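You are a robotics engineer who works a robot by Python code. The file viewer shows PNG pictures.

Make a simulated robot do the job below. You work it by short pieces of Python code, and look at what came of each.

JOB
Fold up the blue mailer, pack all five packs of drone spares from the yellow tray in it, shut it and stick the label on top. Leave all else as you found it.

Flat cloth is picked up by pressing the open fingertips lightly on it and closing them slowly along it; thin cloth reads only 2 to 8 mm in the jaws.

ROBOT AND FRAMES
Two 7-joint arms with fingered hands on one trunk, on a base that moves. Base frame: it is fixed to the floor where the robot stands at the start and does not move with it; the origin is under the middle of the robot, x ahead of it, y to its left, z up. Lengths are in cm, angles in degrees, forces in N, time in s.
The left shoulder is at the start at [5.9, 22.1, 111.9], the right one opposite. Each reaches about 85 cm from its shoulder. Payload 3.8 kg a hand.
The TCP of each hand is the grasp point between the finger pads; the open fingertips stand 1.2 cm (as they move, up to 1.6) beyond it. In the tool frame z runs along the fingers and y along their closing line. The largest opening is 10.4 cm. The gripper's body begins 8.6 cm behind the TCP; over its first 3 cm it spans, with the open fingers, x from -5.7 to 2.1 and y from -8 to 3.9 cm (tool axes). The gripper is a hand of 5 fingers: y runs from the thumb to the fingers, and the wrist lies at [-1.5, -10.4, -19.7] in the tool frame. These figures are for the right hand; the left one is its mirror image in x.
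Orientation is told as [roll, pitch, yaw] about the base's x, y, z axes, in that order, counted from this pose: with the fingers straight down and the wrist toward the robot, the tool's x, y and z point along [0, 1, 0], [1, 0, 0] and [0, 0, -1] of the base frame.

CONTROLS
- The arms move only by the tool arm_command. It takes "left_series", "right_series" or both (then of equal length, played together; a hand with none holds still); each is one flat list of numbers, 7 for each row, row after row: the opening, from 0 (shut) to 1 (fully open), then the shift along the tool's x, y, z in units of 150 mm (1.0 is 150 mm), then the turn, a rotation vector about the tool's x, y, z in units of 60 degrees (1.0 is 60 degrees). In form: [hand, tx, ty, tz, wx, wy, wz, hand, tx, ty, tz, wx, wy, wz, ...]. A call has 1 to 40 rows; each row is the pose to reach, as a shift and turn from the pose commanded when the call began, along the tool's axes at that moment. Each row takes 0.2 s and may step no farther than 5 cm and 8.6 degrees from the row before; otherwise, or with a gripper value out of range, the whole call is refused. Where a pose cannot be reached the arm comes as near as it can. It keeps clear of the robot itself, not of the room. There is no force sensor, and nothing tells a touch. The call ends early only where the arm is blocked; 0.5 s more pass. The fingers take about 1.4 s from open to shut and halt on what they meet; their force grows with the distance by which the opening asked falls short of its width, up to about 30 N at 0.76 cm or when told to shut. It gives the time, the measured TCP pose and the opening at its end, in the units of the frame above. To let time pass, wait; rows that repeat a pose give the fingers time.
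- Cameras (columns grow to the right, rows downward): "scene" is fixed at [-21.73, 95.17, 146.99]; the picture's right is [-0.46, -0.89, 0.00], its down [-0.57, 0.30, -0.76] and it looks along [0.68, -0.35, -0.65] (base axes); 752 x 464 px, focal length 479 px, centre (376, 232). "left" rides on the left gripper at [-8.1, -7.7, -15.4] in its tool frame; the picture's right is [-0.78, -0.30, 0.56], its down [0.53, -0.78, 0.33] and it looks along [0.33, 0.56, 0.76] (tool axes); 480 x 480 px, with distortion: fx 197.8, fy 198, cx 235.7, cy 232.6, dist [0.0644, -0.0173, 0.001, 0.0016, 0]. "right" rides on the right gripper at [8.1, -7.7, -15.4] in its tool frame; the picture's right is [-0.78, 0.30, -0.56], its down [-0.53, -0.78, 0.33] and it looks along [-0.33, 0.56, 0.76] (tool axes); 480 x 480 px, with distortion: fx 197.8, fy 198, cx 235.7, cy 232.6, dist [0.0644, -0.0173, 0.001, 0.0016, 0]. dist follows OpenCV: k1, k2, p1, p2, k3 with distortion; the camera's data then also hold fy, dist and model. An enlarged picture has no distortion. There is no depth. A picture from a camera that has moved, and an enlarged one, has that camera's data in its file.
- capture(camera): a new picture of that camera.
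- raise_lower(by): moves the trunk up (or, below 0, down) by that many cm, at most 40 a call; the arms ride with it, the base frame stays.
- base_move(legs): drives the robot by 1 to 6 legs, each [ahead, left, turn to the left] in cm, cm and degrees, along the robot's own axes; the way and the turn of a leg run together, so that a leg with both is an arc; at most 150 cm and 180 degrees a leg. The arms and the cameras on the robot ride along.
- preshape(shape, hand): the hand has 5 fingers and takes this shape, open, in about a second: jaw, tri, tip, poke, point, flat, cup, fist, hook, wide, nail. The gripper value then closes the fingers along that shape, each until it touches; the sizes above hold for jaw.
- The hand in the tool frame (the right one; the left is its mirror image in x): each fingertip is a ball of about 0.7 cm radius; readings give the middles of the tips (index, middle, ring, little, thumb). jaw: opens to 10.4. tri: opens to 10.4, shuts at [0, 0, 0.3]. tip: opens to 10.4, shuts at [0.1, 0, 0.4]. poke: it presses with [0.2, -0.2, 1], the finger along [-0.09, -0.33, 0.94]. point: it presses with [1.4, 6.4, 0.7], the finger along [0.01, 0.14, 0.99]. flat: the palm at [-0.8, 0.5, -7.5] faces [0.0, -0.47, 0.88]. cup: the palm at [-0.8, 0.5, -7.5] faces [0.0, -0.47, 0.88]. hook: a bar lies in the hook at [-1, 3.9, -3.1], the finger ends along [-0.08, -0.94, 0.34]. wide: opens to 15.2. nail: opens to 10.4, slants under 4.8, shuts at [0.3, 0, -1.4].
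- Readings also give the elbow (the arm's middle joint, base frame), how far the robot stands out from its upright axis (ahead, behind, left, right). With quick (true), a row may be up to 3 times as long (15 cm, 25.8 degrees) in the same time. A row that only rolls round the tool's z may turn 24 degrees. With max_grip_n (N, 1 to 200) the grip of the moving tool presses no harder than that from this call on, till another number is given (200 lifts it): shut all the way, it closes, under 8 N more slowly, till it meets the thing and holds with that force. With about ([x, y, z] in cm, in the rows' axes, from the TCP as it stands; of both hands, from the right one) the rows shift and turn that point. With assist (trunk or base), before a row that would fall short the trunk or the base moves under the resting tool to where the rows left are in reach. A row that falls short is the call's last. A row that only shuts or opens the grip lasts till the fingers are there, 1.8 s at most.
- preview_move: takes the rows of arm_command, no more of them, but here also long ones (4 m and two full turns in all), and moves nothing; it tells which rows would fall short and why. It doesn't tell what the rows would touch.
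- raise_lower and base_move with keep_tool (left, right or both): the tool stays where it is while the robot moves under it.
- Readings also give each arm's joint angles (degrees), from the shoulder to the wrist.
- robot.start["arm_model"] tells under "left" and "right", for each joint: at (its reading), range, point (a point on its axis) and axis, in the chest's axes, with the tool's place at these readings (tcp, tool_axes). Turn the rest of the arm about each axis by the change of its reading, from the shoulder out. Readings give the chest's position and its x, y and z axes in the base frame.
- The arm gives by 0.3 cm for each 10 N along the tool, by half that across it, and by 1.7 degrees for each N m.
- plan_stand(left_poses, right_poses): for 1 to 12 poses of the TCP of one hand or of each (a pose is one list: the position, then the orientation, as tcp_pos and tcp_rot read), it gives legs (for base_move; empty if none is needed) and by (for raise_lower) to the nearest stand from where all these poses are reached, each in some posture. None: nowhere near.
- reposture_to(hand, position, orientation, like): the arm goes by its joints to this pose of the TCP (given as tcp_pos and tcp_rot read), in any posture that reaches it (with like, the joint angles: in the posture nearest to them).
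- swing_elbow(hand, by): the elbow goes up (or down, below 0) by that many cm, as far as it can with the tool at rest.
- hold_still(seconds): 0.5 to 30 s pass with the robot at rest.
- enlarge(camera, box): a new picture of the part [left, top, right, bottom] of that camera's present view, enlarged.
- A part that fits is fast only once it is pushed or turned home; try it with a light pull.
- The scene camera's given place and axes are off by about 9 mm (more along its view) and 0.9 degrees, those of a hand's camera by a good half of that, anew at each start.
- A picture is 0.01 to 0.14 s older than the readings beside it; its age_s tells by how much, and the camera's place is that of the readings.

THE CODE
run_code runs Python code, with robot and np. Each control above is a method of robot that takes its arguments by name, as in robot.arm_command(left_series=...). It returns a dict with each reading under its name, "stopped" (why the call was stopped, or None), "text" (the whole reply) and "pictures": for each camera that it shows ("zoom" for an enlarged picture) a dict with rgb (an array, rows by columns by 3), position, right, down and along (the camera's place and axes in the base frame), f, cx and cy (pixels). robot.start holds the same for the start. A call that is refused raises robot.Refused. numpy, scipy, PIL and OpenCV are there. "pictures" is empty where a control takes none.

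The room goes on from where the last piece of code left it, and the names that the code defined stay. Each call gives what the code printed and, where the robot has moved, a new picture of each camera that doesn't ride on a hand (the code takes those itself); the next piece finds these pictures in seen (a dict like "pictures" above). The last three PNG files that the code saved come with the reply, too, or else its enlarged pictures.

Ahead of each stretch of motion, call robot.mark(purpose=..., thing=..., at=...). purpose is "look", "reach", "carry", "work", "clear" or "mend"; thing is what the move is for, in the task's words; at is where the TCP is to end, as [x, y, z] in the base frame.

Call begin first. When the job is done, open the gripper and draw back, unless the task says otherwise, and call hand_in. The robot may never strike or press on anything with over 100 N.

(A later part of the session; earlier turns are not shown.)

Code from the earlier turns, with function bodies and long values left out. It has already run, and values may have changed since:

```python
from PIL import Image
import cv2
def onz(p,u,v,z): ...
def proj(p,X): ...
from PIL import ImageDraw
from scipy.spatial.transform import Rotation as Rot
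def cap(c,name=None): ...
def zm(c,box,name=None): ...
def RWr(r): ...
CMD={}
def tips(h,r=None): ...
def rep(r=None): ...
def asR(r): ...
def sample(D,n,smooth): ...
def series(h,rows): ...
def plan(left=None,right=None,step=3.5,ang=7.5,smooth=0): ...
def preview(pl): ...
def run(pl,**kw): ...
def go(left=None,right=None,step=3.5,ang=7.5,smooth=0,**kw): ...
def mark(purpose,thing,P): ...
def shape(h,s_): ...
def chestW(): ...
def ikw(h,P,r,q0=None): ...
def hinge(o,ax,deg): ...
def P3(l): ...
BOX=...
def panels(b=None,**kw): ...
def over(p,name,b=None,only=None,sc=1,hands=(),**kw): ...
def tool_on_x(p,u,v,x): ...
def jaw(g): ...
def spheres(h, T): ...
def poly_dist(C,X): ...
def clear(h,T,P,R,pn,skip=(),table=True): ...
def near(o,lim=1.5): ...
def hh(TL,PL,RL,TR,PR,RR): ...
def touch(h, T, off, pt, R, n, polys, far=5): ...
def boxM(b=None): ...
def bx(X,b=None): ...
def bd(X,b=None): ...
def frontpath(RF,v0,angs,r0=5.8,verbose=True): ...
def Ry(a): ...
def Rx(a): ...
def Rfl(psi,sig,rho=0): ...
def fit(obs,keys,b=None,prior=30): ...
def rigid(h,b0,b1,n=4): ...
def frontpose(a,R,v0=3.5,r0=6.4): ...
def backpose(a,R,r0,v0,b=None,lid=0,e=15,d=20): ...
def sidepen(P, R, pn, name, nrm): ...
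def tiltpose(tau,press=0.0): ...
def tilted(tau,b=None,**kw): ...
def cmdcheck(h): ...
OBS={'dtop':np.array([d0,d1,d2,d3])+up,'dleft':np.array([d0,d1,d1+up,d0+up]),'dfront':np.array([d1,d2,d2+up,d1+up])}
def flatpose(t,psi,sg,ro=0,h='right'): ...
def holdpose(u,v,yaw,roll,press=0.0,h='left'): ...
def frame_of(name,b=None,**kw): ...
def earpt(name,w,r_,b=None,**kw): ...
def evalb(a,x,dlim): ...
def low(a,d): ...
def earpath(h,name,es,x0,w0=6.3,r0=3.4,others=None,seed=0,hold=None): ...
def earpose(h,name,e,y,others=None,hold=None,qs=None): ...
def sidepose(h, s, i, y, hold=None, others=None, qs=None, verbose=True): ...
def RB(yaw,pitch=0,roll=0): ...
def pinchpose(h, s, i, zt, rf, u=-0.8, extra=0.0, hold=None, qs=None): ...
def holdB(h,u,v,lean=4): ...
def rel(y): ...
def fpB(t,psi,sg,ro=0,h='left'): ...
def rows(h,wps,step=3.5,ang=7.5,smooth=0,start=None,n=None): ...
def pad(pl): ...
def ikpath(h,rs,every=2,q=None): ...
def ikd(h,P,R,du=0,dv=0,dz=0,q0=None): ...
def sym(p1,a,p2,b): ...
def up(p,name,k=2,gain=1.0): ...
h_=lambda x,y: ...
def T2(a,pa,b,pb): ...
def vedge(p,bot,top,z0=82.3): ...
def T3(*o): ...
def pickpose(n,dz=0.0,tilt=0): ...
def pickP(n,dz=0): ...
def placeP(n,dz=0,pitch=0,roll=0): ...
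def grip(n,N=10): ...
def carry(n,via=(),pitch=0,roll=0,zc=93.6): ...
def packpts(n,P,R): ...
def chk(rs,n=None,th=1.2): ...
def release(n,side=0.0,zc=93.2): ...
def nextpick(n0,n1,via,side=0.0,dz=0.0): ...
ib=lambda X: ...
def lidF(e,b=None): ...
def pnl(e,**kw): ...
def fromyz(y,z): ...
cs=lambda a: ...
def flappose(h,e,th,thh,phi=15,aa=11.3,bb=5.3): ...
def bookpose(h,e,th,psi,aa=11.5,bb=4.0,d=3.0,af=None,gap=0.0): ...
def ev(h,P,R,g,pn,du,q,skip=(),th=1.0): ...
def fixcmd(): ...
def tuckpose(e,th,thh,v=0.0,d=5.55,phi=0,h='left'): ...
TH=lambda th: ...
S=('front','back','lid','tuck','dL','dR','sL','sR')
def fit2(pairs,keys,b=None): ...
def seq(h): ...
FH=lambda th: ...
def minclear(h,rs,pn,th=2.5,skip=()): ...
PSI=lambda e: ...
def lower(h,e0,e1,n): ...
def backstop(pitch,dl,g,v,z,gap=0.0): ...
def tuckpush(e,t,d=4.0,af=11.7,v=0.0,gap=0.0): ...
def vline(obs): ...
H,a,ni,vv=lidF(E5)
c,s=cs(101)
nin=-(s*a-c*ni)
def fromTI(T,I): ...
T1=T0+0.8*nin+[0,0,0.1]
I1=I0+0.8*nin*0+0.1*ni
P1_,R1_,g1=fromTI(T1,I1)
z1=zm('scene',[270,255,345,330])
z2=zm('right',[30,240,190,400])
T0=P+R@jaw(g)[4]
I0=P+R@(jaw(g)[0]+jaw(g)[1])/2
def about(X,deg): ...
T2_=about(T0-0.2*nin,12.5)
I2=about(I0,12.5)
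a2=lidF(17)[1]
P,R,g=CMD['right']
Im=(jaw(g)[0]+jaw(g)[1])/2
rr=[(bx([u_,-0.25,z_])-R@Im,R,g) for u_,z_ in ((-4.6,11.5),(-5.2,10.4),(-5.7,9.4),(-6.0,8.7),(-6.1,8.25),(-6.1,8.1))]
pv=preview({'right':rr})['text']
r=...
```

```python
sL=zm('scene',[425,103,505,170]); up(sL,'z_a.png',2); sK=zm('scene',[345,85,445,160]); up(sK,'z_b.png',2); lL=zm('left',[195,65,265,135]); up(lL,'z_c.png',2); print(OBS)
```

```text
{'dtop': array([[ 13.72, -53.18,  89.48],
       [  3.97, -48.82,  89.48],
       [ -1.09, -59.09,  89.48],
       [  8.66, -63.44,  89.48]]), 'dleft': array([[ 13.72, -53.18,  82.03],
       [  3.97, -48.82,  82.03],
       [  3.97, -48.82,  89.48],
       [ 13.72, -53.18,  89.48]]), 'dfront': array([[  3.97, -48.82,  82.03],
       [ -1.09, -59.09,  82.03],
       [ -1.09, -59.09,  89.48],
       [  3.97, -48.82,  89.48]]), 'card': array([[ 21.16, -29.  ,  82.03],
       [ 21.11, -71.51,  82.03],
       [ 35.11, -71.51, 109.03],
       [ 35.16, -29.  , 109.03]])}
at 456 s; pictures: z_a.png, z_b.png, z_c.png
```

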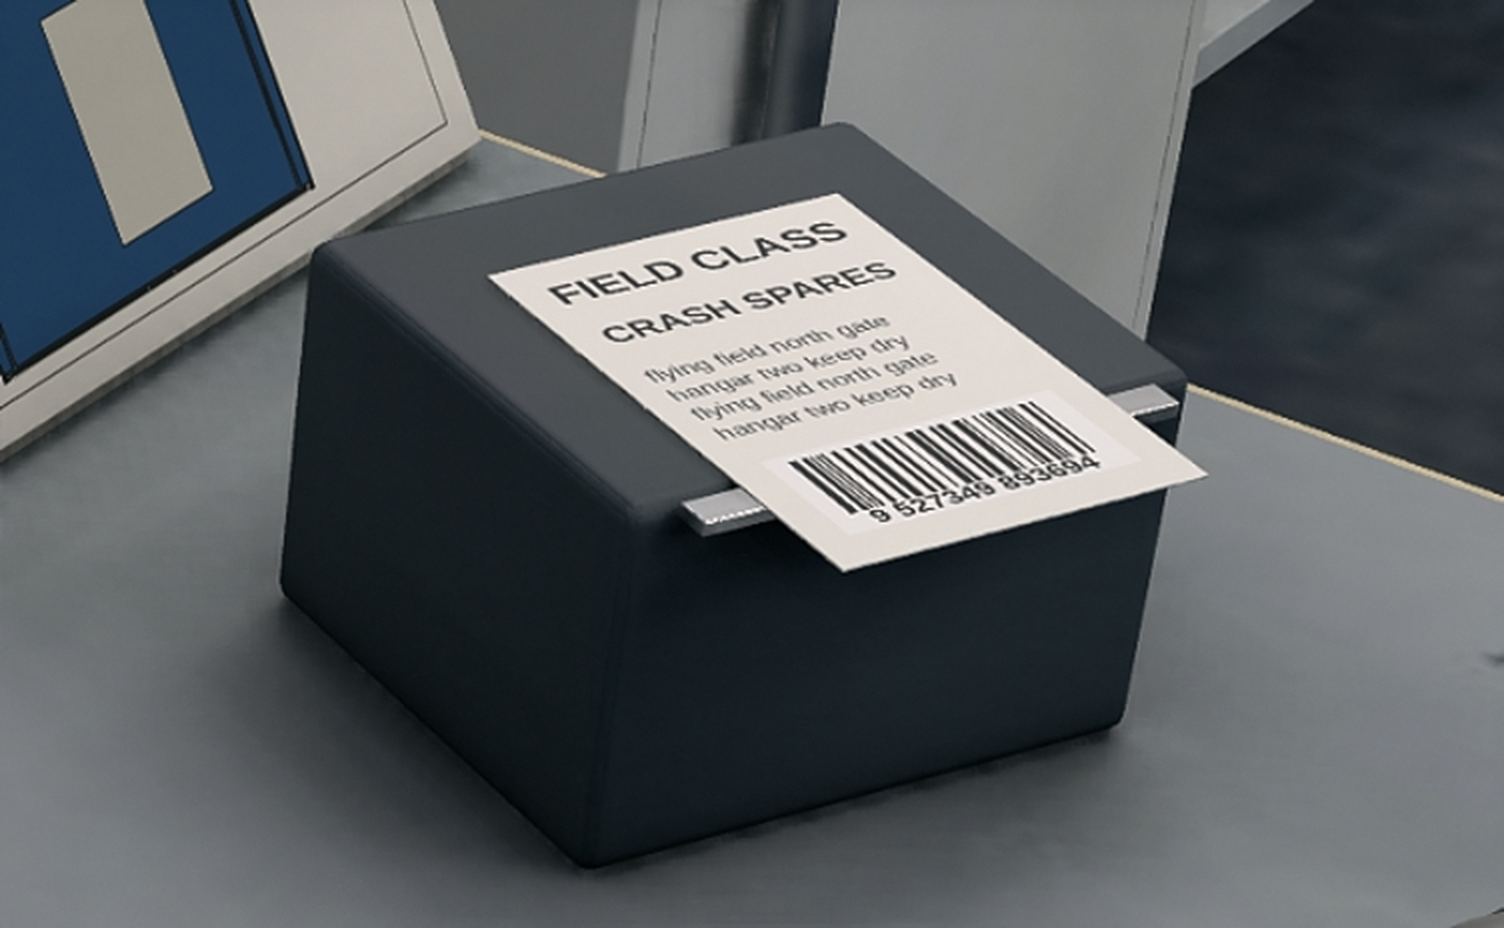

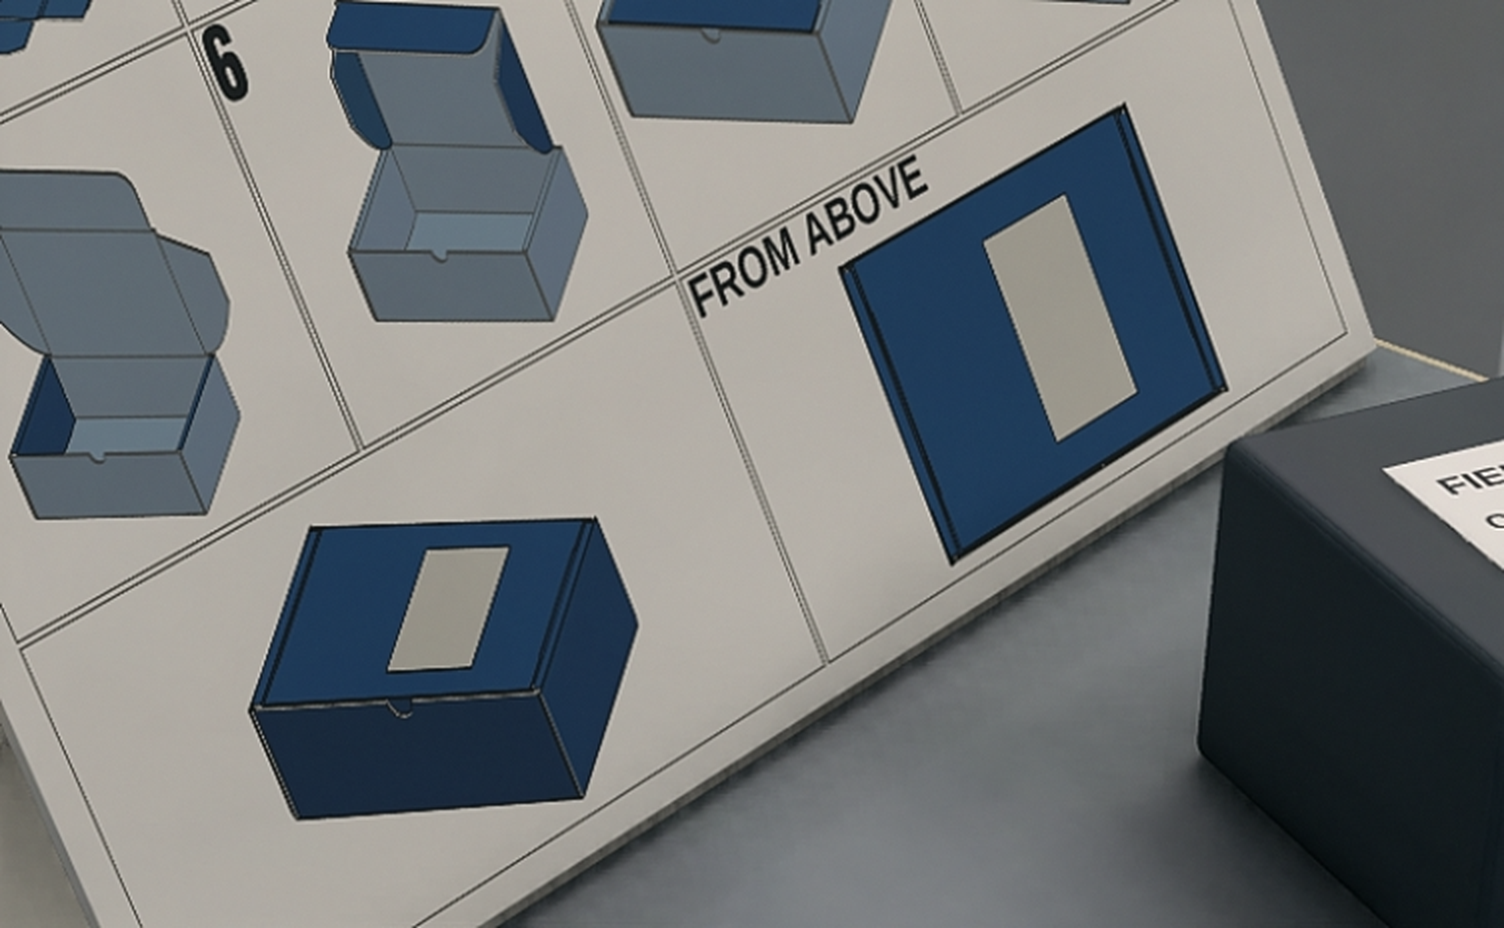

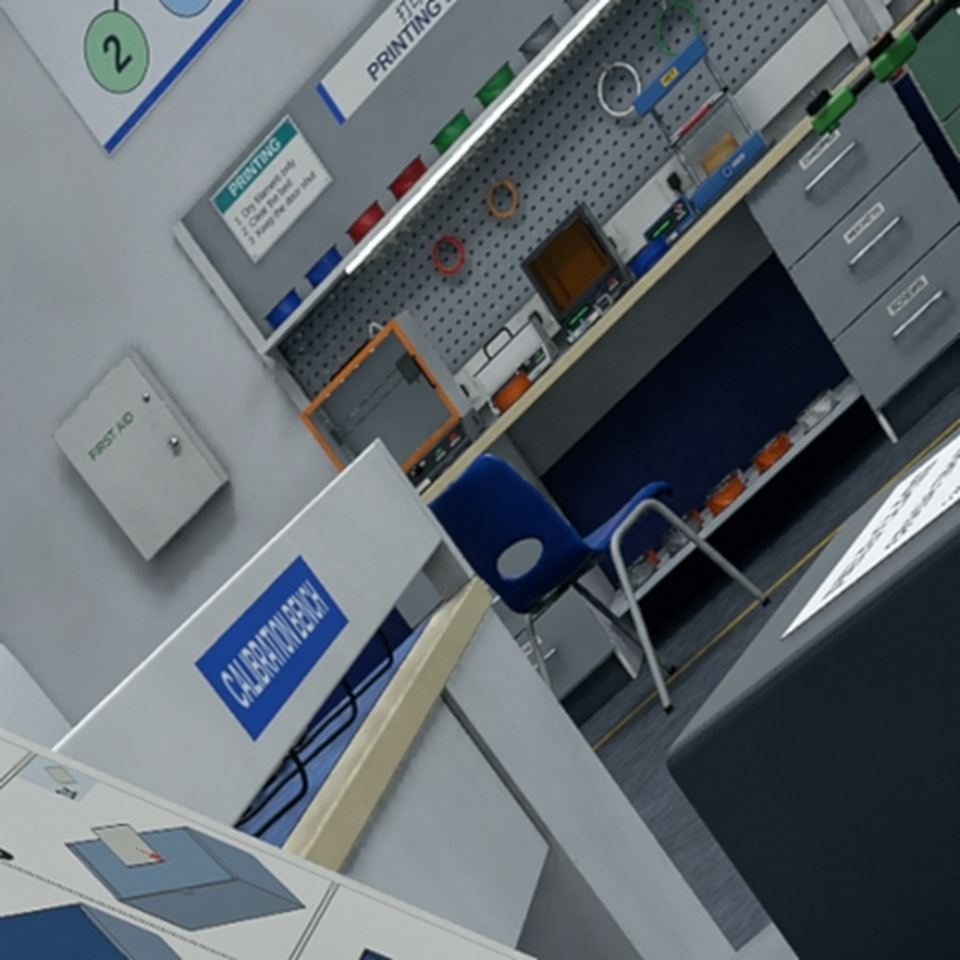

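```python
src=np.float32([(840,267),(1125,103),(1227,390),(951,565)]); dst=np.float32([(8.4,12.8),(8.4,-12.8),(-8.4,-12.8),(-8.4,12.8)])
Hm=cv2.getPerspectiveTransform(src,dst); Lc=cv2.perspectiveTransform(np.float32([[(983,241),(1064,194),(1138,392),(1058,443)]]),Hm)[0]; print(Lc.round(2),Lc.mean(0))
src=np.float32([(311,527),(596,518),(540,690),(250,711)]); Hm=cv2.getPerspectiveTransform(src,dst); Lc2=cv2.perspectiveTransform(np.float32([[(426,549),(509,546),(472,667),(387,672)]]),Hm)[0]; print(Lc2.round(2),Lc2.mean(0))
for z_ in (89.3,89.5,89.7):
    Lb=np.array([onz(sL,*h_(*x),z_) for x in [(845,571),(1209,475),(838,194),(488,275)]]); print(z_,Lb.round(2).tolist(),np.linalg.norm(Lb-np.roll(Lb,1,0),axis=1).round(2))
print('plate',[onz(sL,*h_(*x),89.45).round(2) for x in [(705,525),(1178,405),(681,502),(1153,384)]])
print('disp',vedge(sL,h_(592,868),h_(640,515),82.03) if False else [onz(sL,*h_(*x),82.03).round(2) for x in [(592,868),(1122,725),(281,592)]])
lL=zm('left',[235,50,325,140]); up(lL,'z_c.png',2)
```

```text
[[ 5.77  1.77]
 [ 5.75 -5.59]
 [-5.8  -5.79]
 [-5.85  1.68]] [-0.03 -1.98]
[[ 5.96  2.12]
 [ 5.95 -5.39]
 [-5.67 -5.63]
 [-5.61  1.99]] [ 0.16 -1.72]
89.3 [[0.13, -49.4, 89.3], [-3.03, -56.33, 89.3], [7.42, -61.25, 89.3], [10.68, -54.38, 89.3]] [11.66  7.63 11.55  7.6 ]
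89.5 [[-0.02, -49.08, 89.5], [-3.18, -56.0, 89.5], [7.24, -60.9, 89.5], [10.48, -54.05, 89.5]] [11.62  7.6  11.51  7.58]
89.7 [[-0.18, -48.77, 89.7], [-3.33, -55.66, 89.7], [7.05, -60.54, 89.7], [10.29, -53.72, 89.7]] [11.58  7.57 11.47  7.55]
plate [array([  2.67, -48.96,  89.45]), array([ -1.51, -57.94,  89.45]), array([  3.41, -49.36,  89.45]), array([ -0.79, -58.33,  89.45])]
disp [array([  3.95, -48.84,  82.03]), array([ -0.96, -59.31,  82.03]), array([ 13.79, -53.23,  82.03])]
at 456 s; pictures: z_c.png
```

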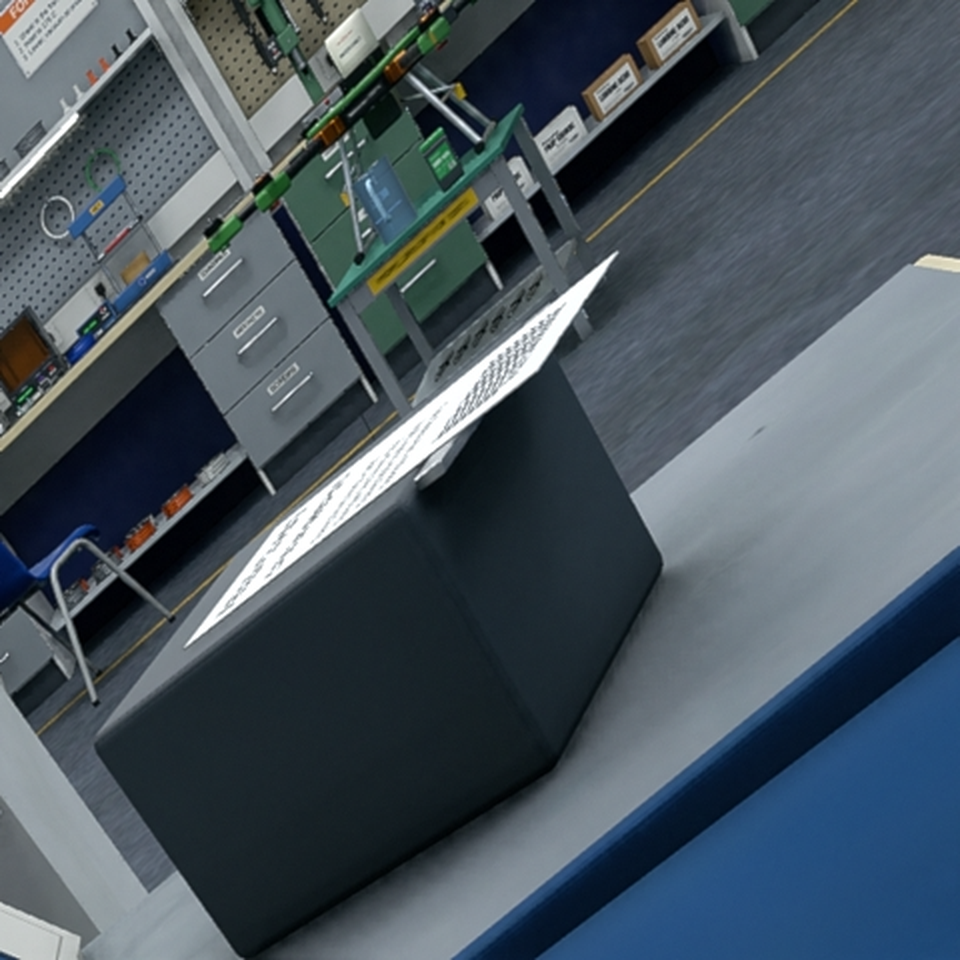

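```python
print(T3((lL,h_(617,252)),(sL,h_(1209,475))),T3((lL,h_(183,648)),(sL,h_(488,275))),T3((lL,h_(538,372)),(sL,h_(845,571))),'foot',T3((lL,h_(557,768)),(sL,h_(592,868))))
LN=np.array([-1.6,-52.54,89.52]); LY=-25.1; ld=np.array([*cs(LY),0]); ll=np.array([-ld[1],ld[0],0])
OBS['plate']=np.array([[2.67,-48.96,89.35],[-1.51,-57.94,89.35],[-0.79,-58.33,89.35],[3.41,-49.36,89.35]])
def labelpose(pitch,dep=1.25,side=0.5,dyaw=0):
    R=RWr([0,-pitch,LY+dyaw]); return LN+dep*ld+side*ll-R@[0,0,0.3],R
for pitch in (55,62,70,78):
    P_,R_=labelpose(pitch); q,e,pts,mg=ikw('right',P_,R_)
    print(pitch,P_.round(1),near(clear('right',jaw(0),P_,R_,OBS),3),near(clear('right',jaw(0.25),P_,R_,OBS),3),round(e,1),int(mg),q.round(0),pts[3].round(0),pts[5].round(0))
for pitch in (62,70,78):
    R_=RB(0,-pitch); P_=bx([-4.2,-1.4,10]); q,e,pts,mg=ikw('right',P_,R_); print('place',pitch,near(clear('right',jaw(0),P_,R_,panels()),3),round(e,1),int(mg),q.round(0),pts[3].round(0),pts[5].round(0))
```

```text
(array([ -3.33, -55.48,  89.9 ]), np.float64(0.12)) (array([ 10.16, -53.39,  89.96]), np.float64(0.09)) (array([ -0.18, -48.66,  89.83]), np.float64(0.08)) foot (array([  3.73, -48.4 ,  82.38]), np.float64(0.04))
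55 [ -0.5 -52.5  89.7] {'dtop': (0.9, 'f1'), 'dfront': (0.9, 'f1'), 'plate': (0.1, 'f0')} {'dtop': (1.1, 'f1'), 'dfront': (1.1, 'f1'), 'plate': (1.0, 'f1')} 0.0 22 [ 26.  93. -80. 111. -55. -73. 149.] [-38. -52. 120.] [-21. -44.  92.]
62 [ -0.5 -52.5  89.7] {'dtop': (1.0, 'f1'), 'dfront': (1.0, 'f1'), 'plate': (0.2, 'f0')} {'dtop': (1.3, 'f1'), 'dfront': (1.3, 'f1'), 'plate': (1.1, 'f1')} 0.0 20 [ 21.  89. -77. 106. -60. -80. 151.] [-37. -51. 118.] [-21. -44.  90.]
70 [ -0.5 -52.5  89.6] {'dtop': (1.1, 'f1'), 'dfront': (1.1, 'f1'), 'plate': (0.3, 'f0'), 'table': (2.7, 'cam')} {'dtop': (1.5, 'f1'), 'dfront': (1.5, 'f1'), 'plate': (1.3, 'f1'), 'table': (2.7, 'cam')} 0.0 19 [ 16.  83. -72. 100. -66. -87. 153.] [-37. -51. 115.] [-21. -44.  87.]
78 [ -0.5 -52.5  89.6] {'dtop': (1.2, 'f1'), 'dfront': (1.2, 'f1'), 'plate': (0.4, 'f0'), 'table': (0.2, 'cam')} {'dtop': (1.7, 'f1'), 'dfront': (1.7, 'th'), 'plate': (1.4, 'f1'), 'table': (0.2, 'cam')} 0.0 17 [ 10.  76. -65.  92. -73. -92. 154.] [-37. -50. 112.] [-21. -45.  83.]
place 62 {'front': (1.5, 'th'), 'lid': (0.5, 'th'), 'tuck': (1.4, 'th')} 0.0 26 [ 21.  36. -75. 117. -76. -68.  97.] [-31. -37.  97.] [-22.  -6.  92.]
place 70 {'front': (0.9, 'th'), 'lid': (0.5, 'th'), 'tuck': (0.8, 'th')} 0.0 32 [ 21.  34. -77. 111. -88. -70. 105.] [-31. -36.  96.] [-21.  -6.  89.]
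place 78 {'front': (0.3, 'th'), 'lid': (0.3, 'th'), 'tuck': (0.3, 'th')} 0.0 39 [ 22.  32. -79. 105. -97. -74. 113.] [-31. -35.  96.] [-21.  -6.  86.]
at 456 s; pictures: none, as the robot has not moved
```

```python
DY=12; Pg,Rg=labelpose(66,1.45,0.7,DY); hd=np.array([*cs(LY+DY),0]); Ppre=Pg-5.0*hd+[0,0,0.3]
P,R,g=CMD['right']
rr=rows('right',[(P+[0,0,1.5],R,g,1.0),(P+[1.5,-2,6],RWr([0,-30,8]),0.55,2.5),(np.array([1,-14,95.]),RWr([0,-58,3]),0.4),(np.array([0,-30,92.5]),RWr([0,-66,-4]),0.3),(np.array([-5.5,-44,90.5]),RWr([0,-66,-10]),0.28),(Ppre,Rg,0.28,2.5)],ang=8.3,smooth=0)
P,R,g=CMD['left']; WL=bx([6.0,9.5,14.0]); RWL=RB(-80,-18)
rl=rows('left',[(P+bd([1.2,0,1.0]),R,g,1.0),(P+bd([1.5,2.5,8.5]),R,0.35,2.5),(WL,RWL,0.1,2.5)])
pl=pad({'left':rl,'right':rr}); pn=dict(panels(),**OBS)
print(len(rr),minclear('right',rr[2:],pn,3),minclear('left',rl[1:],pn,3),min(hh(jaw(a_[2]),a_[0],a_[1],jaw(b_[2]),b_[0],b_[1])[0] for a_,b_ in zip(pl['left'],pl['right'])))
print(preview(pl)['text'][:200])
back=[(Pg,Rg,0.0),(Pg-4*ld+[0,0,4],Rg,0.0),(np.array([-6,-40,96.]),RWr([0,-66,-5]),0),(np.array([0,-20,96.]),RWr([0,-66,10]),0),(bx([-4.2,-1.4,12]),RB(DY,-66),0)]
print(preview({'right':rr[::2]+back})['text'][:300])
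q=None
for P_,R_,_ in rr[::3]+back:
    q,e,pts,mg=ikw('right',P_,R_,q); print('  ',P_.round(0),q.round(0),round(e,1),int(mg),pts[3].round(0))
```

```text
20 {'front': (1.8, 'th', 3), 'lid': (1.7, 'th', 4), 'tuck': (1.8, 'th', 3), 'dR': (1.7, 'th', 4), 'iR': (1.4, 'th', 4), 'eFR': (1.8, 'th', 4), 'sR': (1.4, 'th', 4)} {'back': (0.8, 'f0', 0), 'lid': (0.8, 'f0', 0)} 12.4
20 rows: every row is in reach
left fingertips at the last pose, as now bent (base frame): [[42.9, 84.4, 97.0], [44.1, 85.5, 97.0], [45.3, 86.6, 97.4], [46.3, 87.8, 98.6], [38.8, 89.9, 94.9]]
right fingertips at the last pose, as now bent (base frame): [[54.5, 25.3, 93.6], [54.7, 23.6, 93.6], [54.8, 21.9, 93.8], [53.8, 20.3, 94.3], [51.1, 24.1, 85.8]]
every row is in reach
left fingertips at the last pose, as now bent (base frame): [[42.9, 84.4, 97.0], [44.1, 85.5, 97.0], [45.3, 86.6, 97.4], [46.3, 87.8, 98.6], [38.8, 89.9, 94.9]]
right fingertips 
15 rows: every row is in reach
right fingertips at the last pose, as now bent (base frame): [[38.9, 74.7, 98.0], [40.0, 73.4, 98.0], [41.0, 72.0, 98.2], [41.1, 70.1, 98.7], [36.8, 71.8, 90.3]]
every row is in reach
right fingertips at the last pose, as now bent (base frame): [[38.9, 74.7, 98.0], [40.0, 73.4, 98.0], [41.0, 72.0, 98.2], [41.1, 70.1, 98.7], [36.8, 71.8, 90.3]]
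   [-6. -0. 90.] [ 28.  32. -70. 135. -17. -88.  65.] 0.0 8 [-28. -36.  97.]
   [-4. -3. 95.] [ 15.  35. -59. 142. -32. -78.  60.] 0.0 2 [-33. -37.  96.]
   [  0. -12.  95.] [  1.  51. -49. 135. -63. -58.  90.] 0.0 9 [-38. -44. 101.]
   [  0. -22.  94.] [ -9.  64. -41. 129. -78. -62. 116.] 0.0 14 [-40. -48. 106.]
   [ -1. -32.  92.] [-14.  77. -39. 122. -82. -73. 135.] 0.0 21 [-40. -50. 112.]
   [ -4. -41.  91.] [-12.  89. -51. 116. -79. -86. 150.] 0.0 22 [-38. -51. 118.]
   [ -5. -49.  90.] [ -5.  92. -61. 107. -76. -88. 161.] 0.0 11 [-38. -52. 119.]
   [ -0. -52.  90.] [ -1.  88. -56.  98. -76. -78. 164.] 0.0 7 [-38. -51. 117.]
   [ -4. -51.  94.] [  8.  98. -71. 111. -73. -85. 162.] 0.0 9 [-38. -52. 122.]
   [ -6. -40.  96.] [ 13. 100. -77. 127. -80. -86. 152.] 0.0 17 [-39. -52. 123.]
   [  0. -20.  96.] [ 12.  75. -62. 130. -83. -64. 127.] 0.0 14 [-36. -50. 111.]
   [ 0. -1. 94.] [ 15.  42. -65. 120. -85. -50. 107.] 0.0 23 [-34. -40.  98.]
at 456 s; pictures: scene
```

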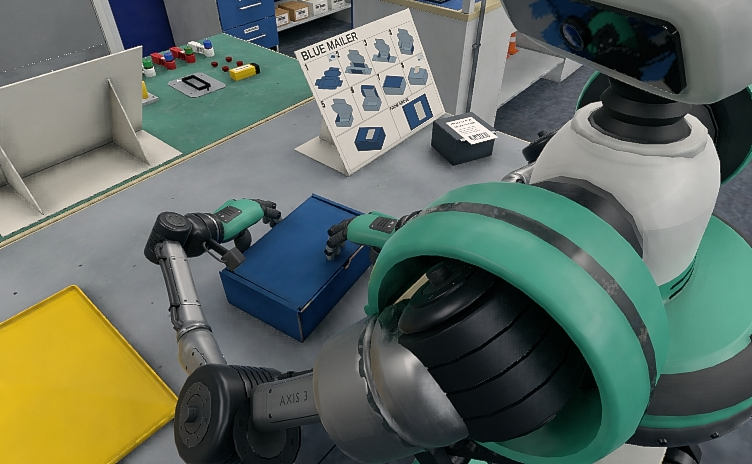

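```python
DY=0; Pg,Rg=labelpose(66,1.45,0.6,DY); hd=np.array([*cs(LY+DY),0]); Ppre=Pg-4.5*hd+[0,0,0.3]
P,R,g=CMD['right']
rr=rows('right',[(P+[0,0,1.5],R,g,1.0),(P+[1.5,-1.5,6.3],RWr([0,-30,8]),0.55,2.5),(np.array([1.5,-14,95.3]),RWr([0,-58,0]),0.4),(np.array([1,-30,92.5]),RWr([0,-66,-12]),0.3),(np.array([-4.5,-43.5,90.5]),RWr([0,-66,-22]),0.28),(Ppre,Rg,0.28,2.5)],ang=8.3,smooth=0)
pl=pad({'left':rl,'right':rr})
m=minclear('right',rr[2:],pn,3); print(m)
back=[(Pg,Rg,0.0),(Pg-4*ld+[0,0,4],Rg,0.0),(np.array([-4,-40,96.]),RWr([0,-66,-15]),0),(np.array([1,-20,96.]),RWr([0,-66,0]),0),(bx([-4.2,-1.4,12]),RB(DY,-66),0)]
pv=preview(pl)['text']; pv2=preview({'right':rr[::2]+back})['text']; print(pv[:60],pv2[:60])
if 'every row' in pv and 'every row' in pv2:
    mark('clear','lid of the mailer',rr[3][0]); run({h:v[:4] for h,v in pl.items()}); mark('reach','label',Pg); r=run({h:v[4:] for h,v in pl.items()}); rep(r)
    zb=zm('scene',[210,190,400,360]); up(zb,'z_b.png',2,1.5); zr=zm('right',[100,100,400,400]); up(zr,'z_c.png',2); pl_=cap('left'); up(pl_,'z_a.png',2)
```

```text
{'front': (2.1, 'th', 3), 'lid': (1.9, 'th', 4), 'tuck': (2.1, 'th', 3), 'eFR': (2.2, 'th', 4), 'dR': (1.9, 'th', 4), 'sR': (1.8, 'th', 4), 'iR': (1.7, 'th', 4)}
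20 rows: every row is in reach
left fingertips at the last pose, as now bent (base frame): [[42.9, 84.4, 97.0], [44.1, 85.5, 97.0], [45.3, 86.6, 97.4], [46.3, 87.8, 98.6], [38.8, 89.9, 94.9]]
right fingertips at the last pose, as now bent (base frame): [[55.1, 25.9, 93.6], [54.9, 24.2, 93.6], [54.6, 22.5, 93.8], [53.3, 21.1, 94.3], [51.5, 25.4, 85.9]]
15 rows: every row is in reach
right fingertips at the last pose, as now bent (base frame): [[39.3, 74.4, 98.0], [40.1, 72.9, 98.0], [40.8, 71.3, 98.2], [40.4, 69.5, 98.7], [36.6, 72.1, 90.3]]
every row is in reach
left fingertips at the last pose, as n every row is in reach
right fingertips at the last pose, as 
left [ 8.66 11.29 96.32] [  0.1 -18.2 -71.4] err [ 0.05 -0.06  0.12] 0.2 w 0.95 jaw q [ 42  46 -36  98  94 -62 -45] elb [-24.  42. 105.]
right [ -4.18 -50.67  89.95] [  0.2 -66.  -25.2] err [ 0.17 -0.08  0.01] 0.1 w 2.89 jaw q [ 27  89 -89 109 -64 -91 152] elb [-38. -51. 117.]
t 460.9 stopped None
at 461 s; pictures: scene, z_b.png, z_c.png, z_a.png
```

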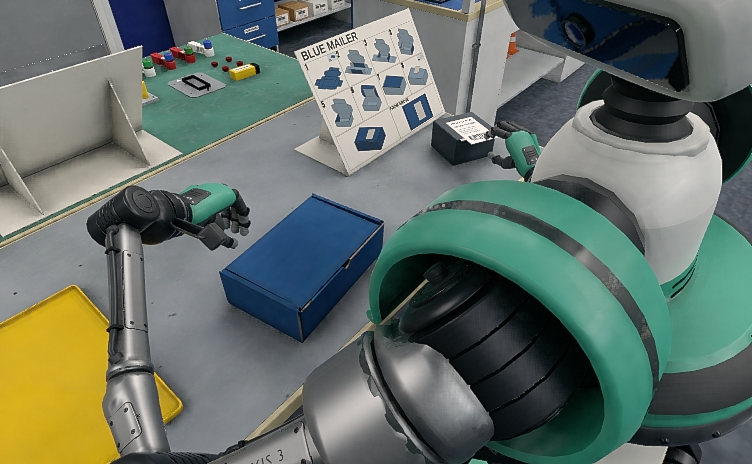

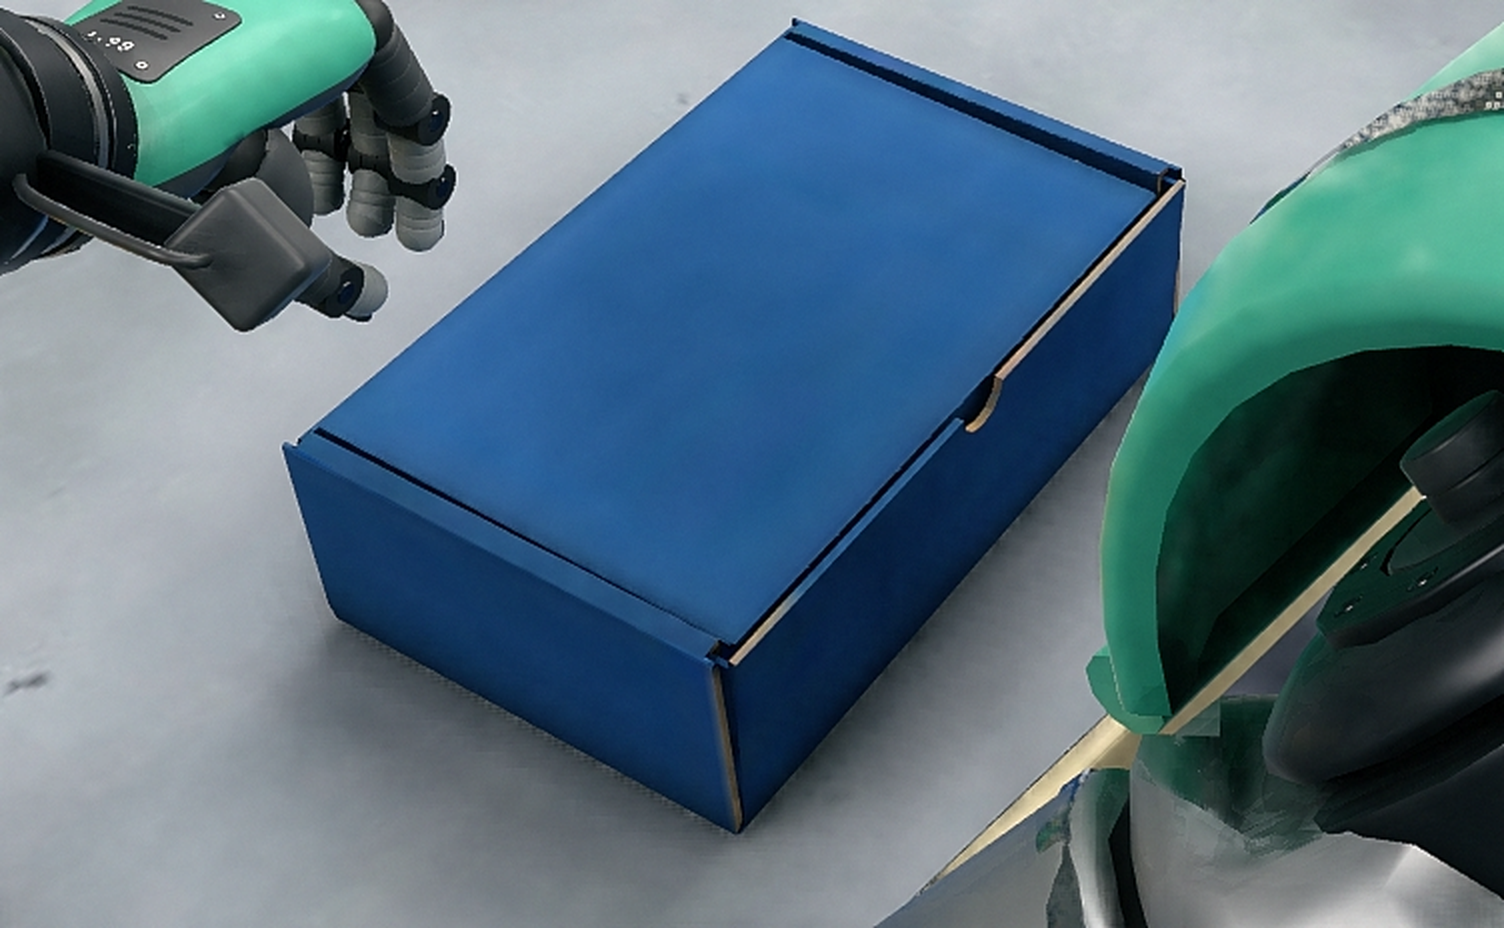

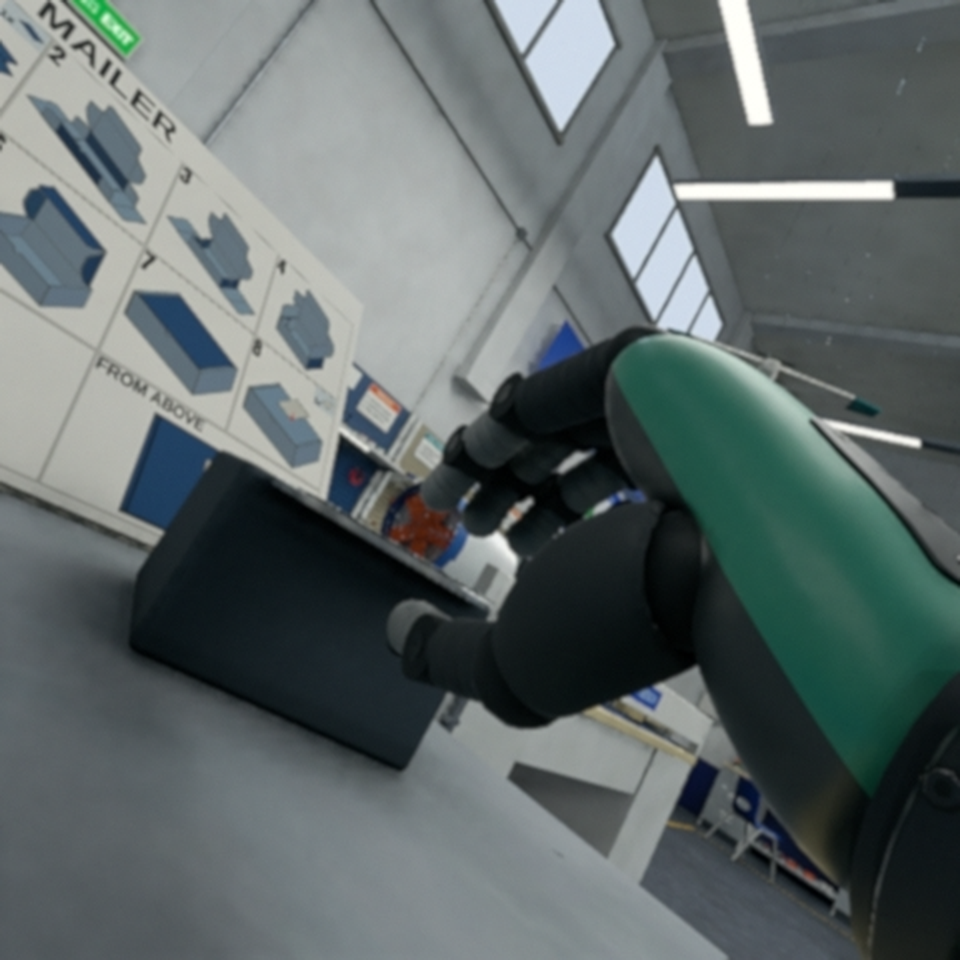

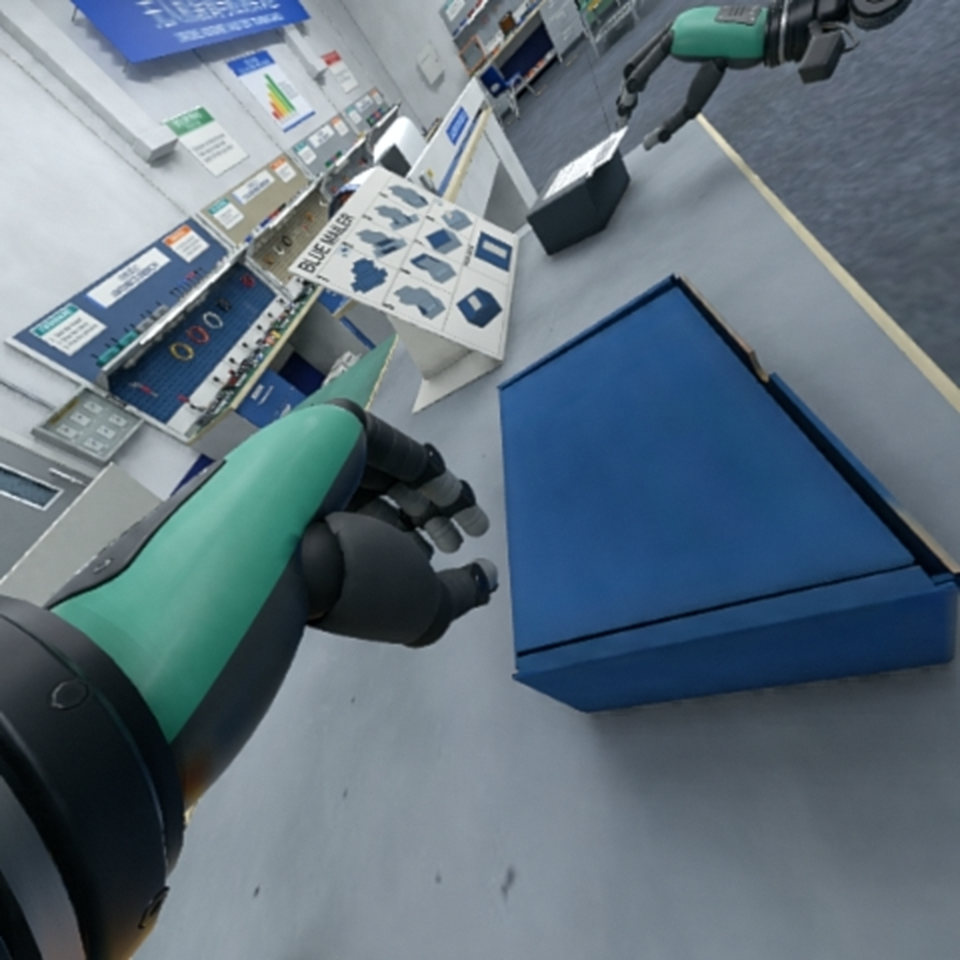

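```python
z2=zm('right',[175,235,275,335]); I=Image.fromarray(np.clip(z2['rgb']*1.6,0,255).astype(np.uint8)).resize((960,960),Image.LANCZOS); d=ImageDraw.Draw(I)
for z_,col in ((89.2,'red'),(89.5,'yellow'),(89.8,'cyan')):
    Q=np.array([onz(sL,*h_(*x),z_) for x in [(845,571),(1209,475)]]); uv=proj(z2,Q)*2
    for x,y in uv: d.ellipse([x-4,y-4,x+4,y+4],outline=col)
I.save('z_c.png'); print(z2['position'])
```

```text
[-16.71 -35.1   89.11]
at 461 s; pictures: z_c.png
```

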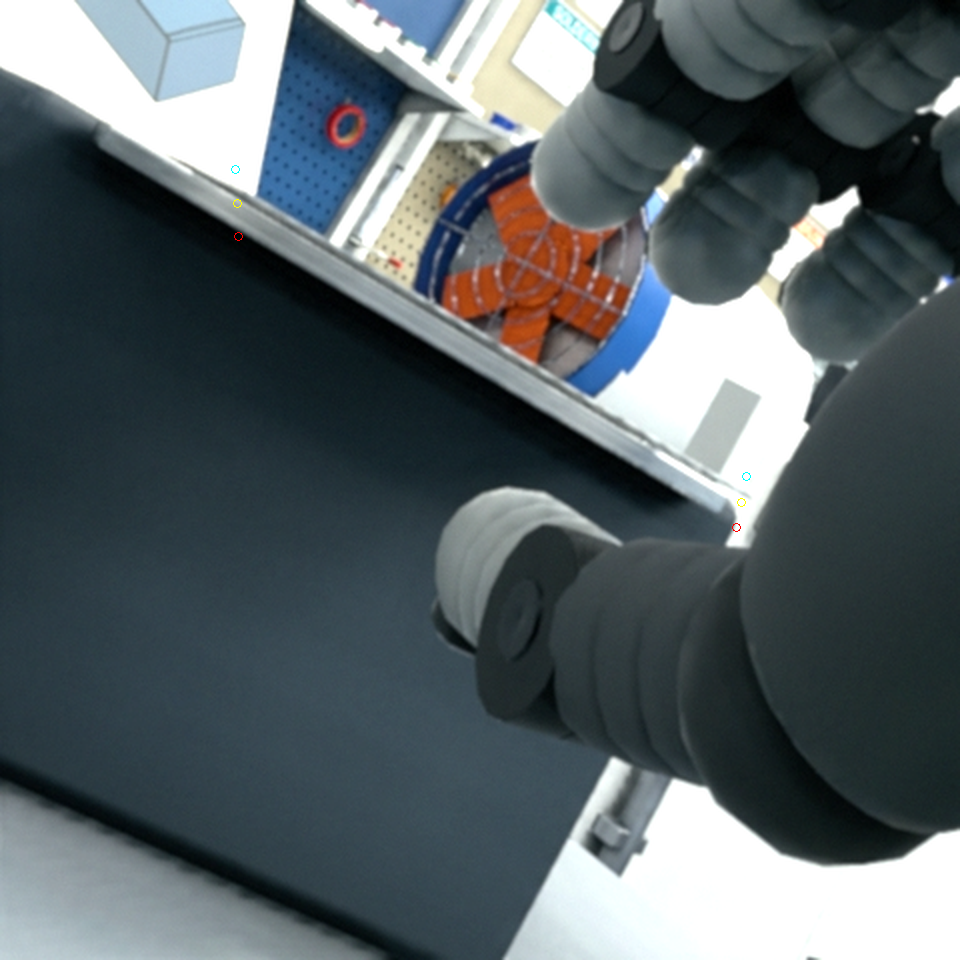

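```python
LN=np.array([-1.66,-52.42,89.6]); Pg,Rg=labelpose(68,1.35,0.6,0); Pg=Pg-0.12*ld
rr=rows('right',[(Pg-1.2*ld+[0,0,0.15],Rg,0.26,1.8),(Pg,Rg,0.22,0.8)])
mark('reach','label',Pg); run({'right':rr}); r=run({'right':[(Pg,Rg,0.0)]*3},max_grip_n=15); rep(r); print(r['right_fingertips'],tips('right').round(2))
z2=zm('right',[165,215,295,345]); up(z2,'z_c.png',2,1.5); s2=zm('scene',[425,103,525,170]); up(s2,'z_a.png',2); l2=zm('left',[250,20,350,120]); up(l2,'z_b.png',2)
```

```text
left [ 8.65 11.34 96.32] [  0.1 -18.2 -71.4] err [ 0.04 -0.    0.12] 0.2 w 0.95 jaw q [ 42  46 -36  98  94 -62 -45] elb [-24.  42. 105.]
right [ -0.57 -52.48  89.79] [  0.2 -68.5 -25.4] err [-0.03 -0.2   0.08] 0.5 w 0.0 jaw q [ 29  84 -86 102 -64 -87 153] elb [-37. -51. 116.]
t 464.2 stopped None
[[0.43, 0.29, 0.36], [-1.02, 0.38, 0.39], [-2.84, 0.31, 0.03], [-4.13, 0.2, -1.18], [-0.06, -0.76, 0.3]] [[  0.01 -52.28  89.93]
 [ -0.55 -53.62  90.  ]
 [ -1.65 -55.11  90.06]
 [ -3.26 -55.78  90.4 ]
 [ -0.6  -52.53  88.97]]
at 464 s; pictures: scene, z_c.png, z_a.png, z_b.png
```

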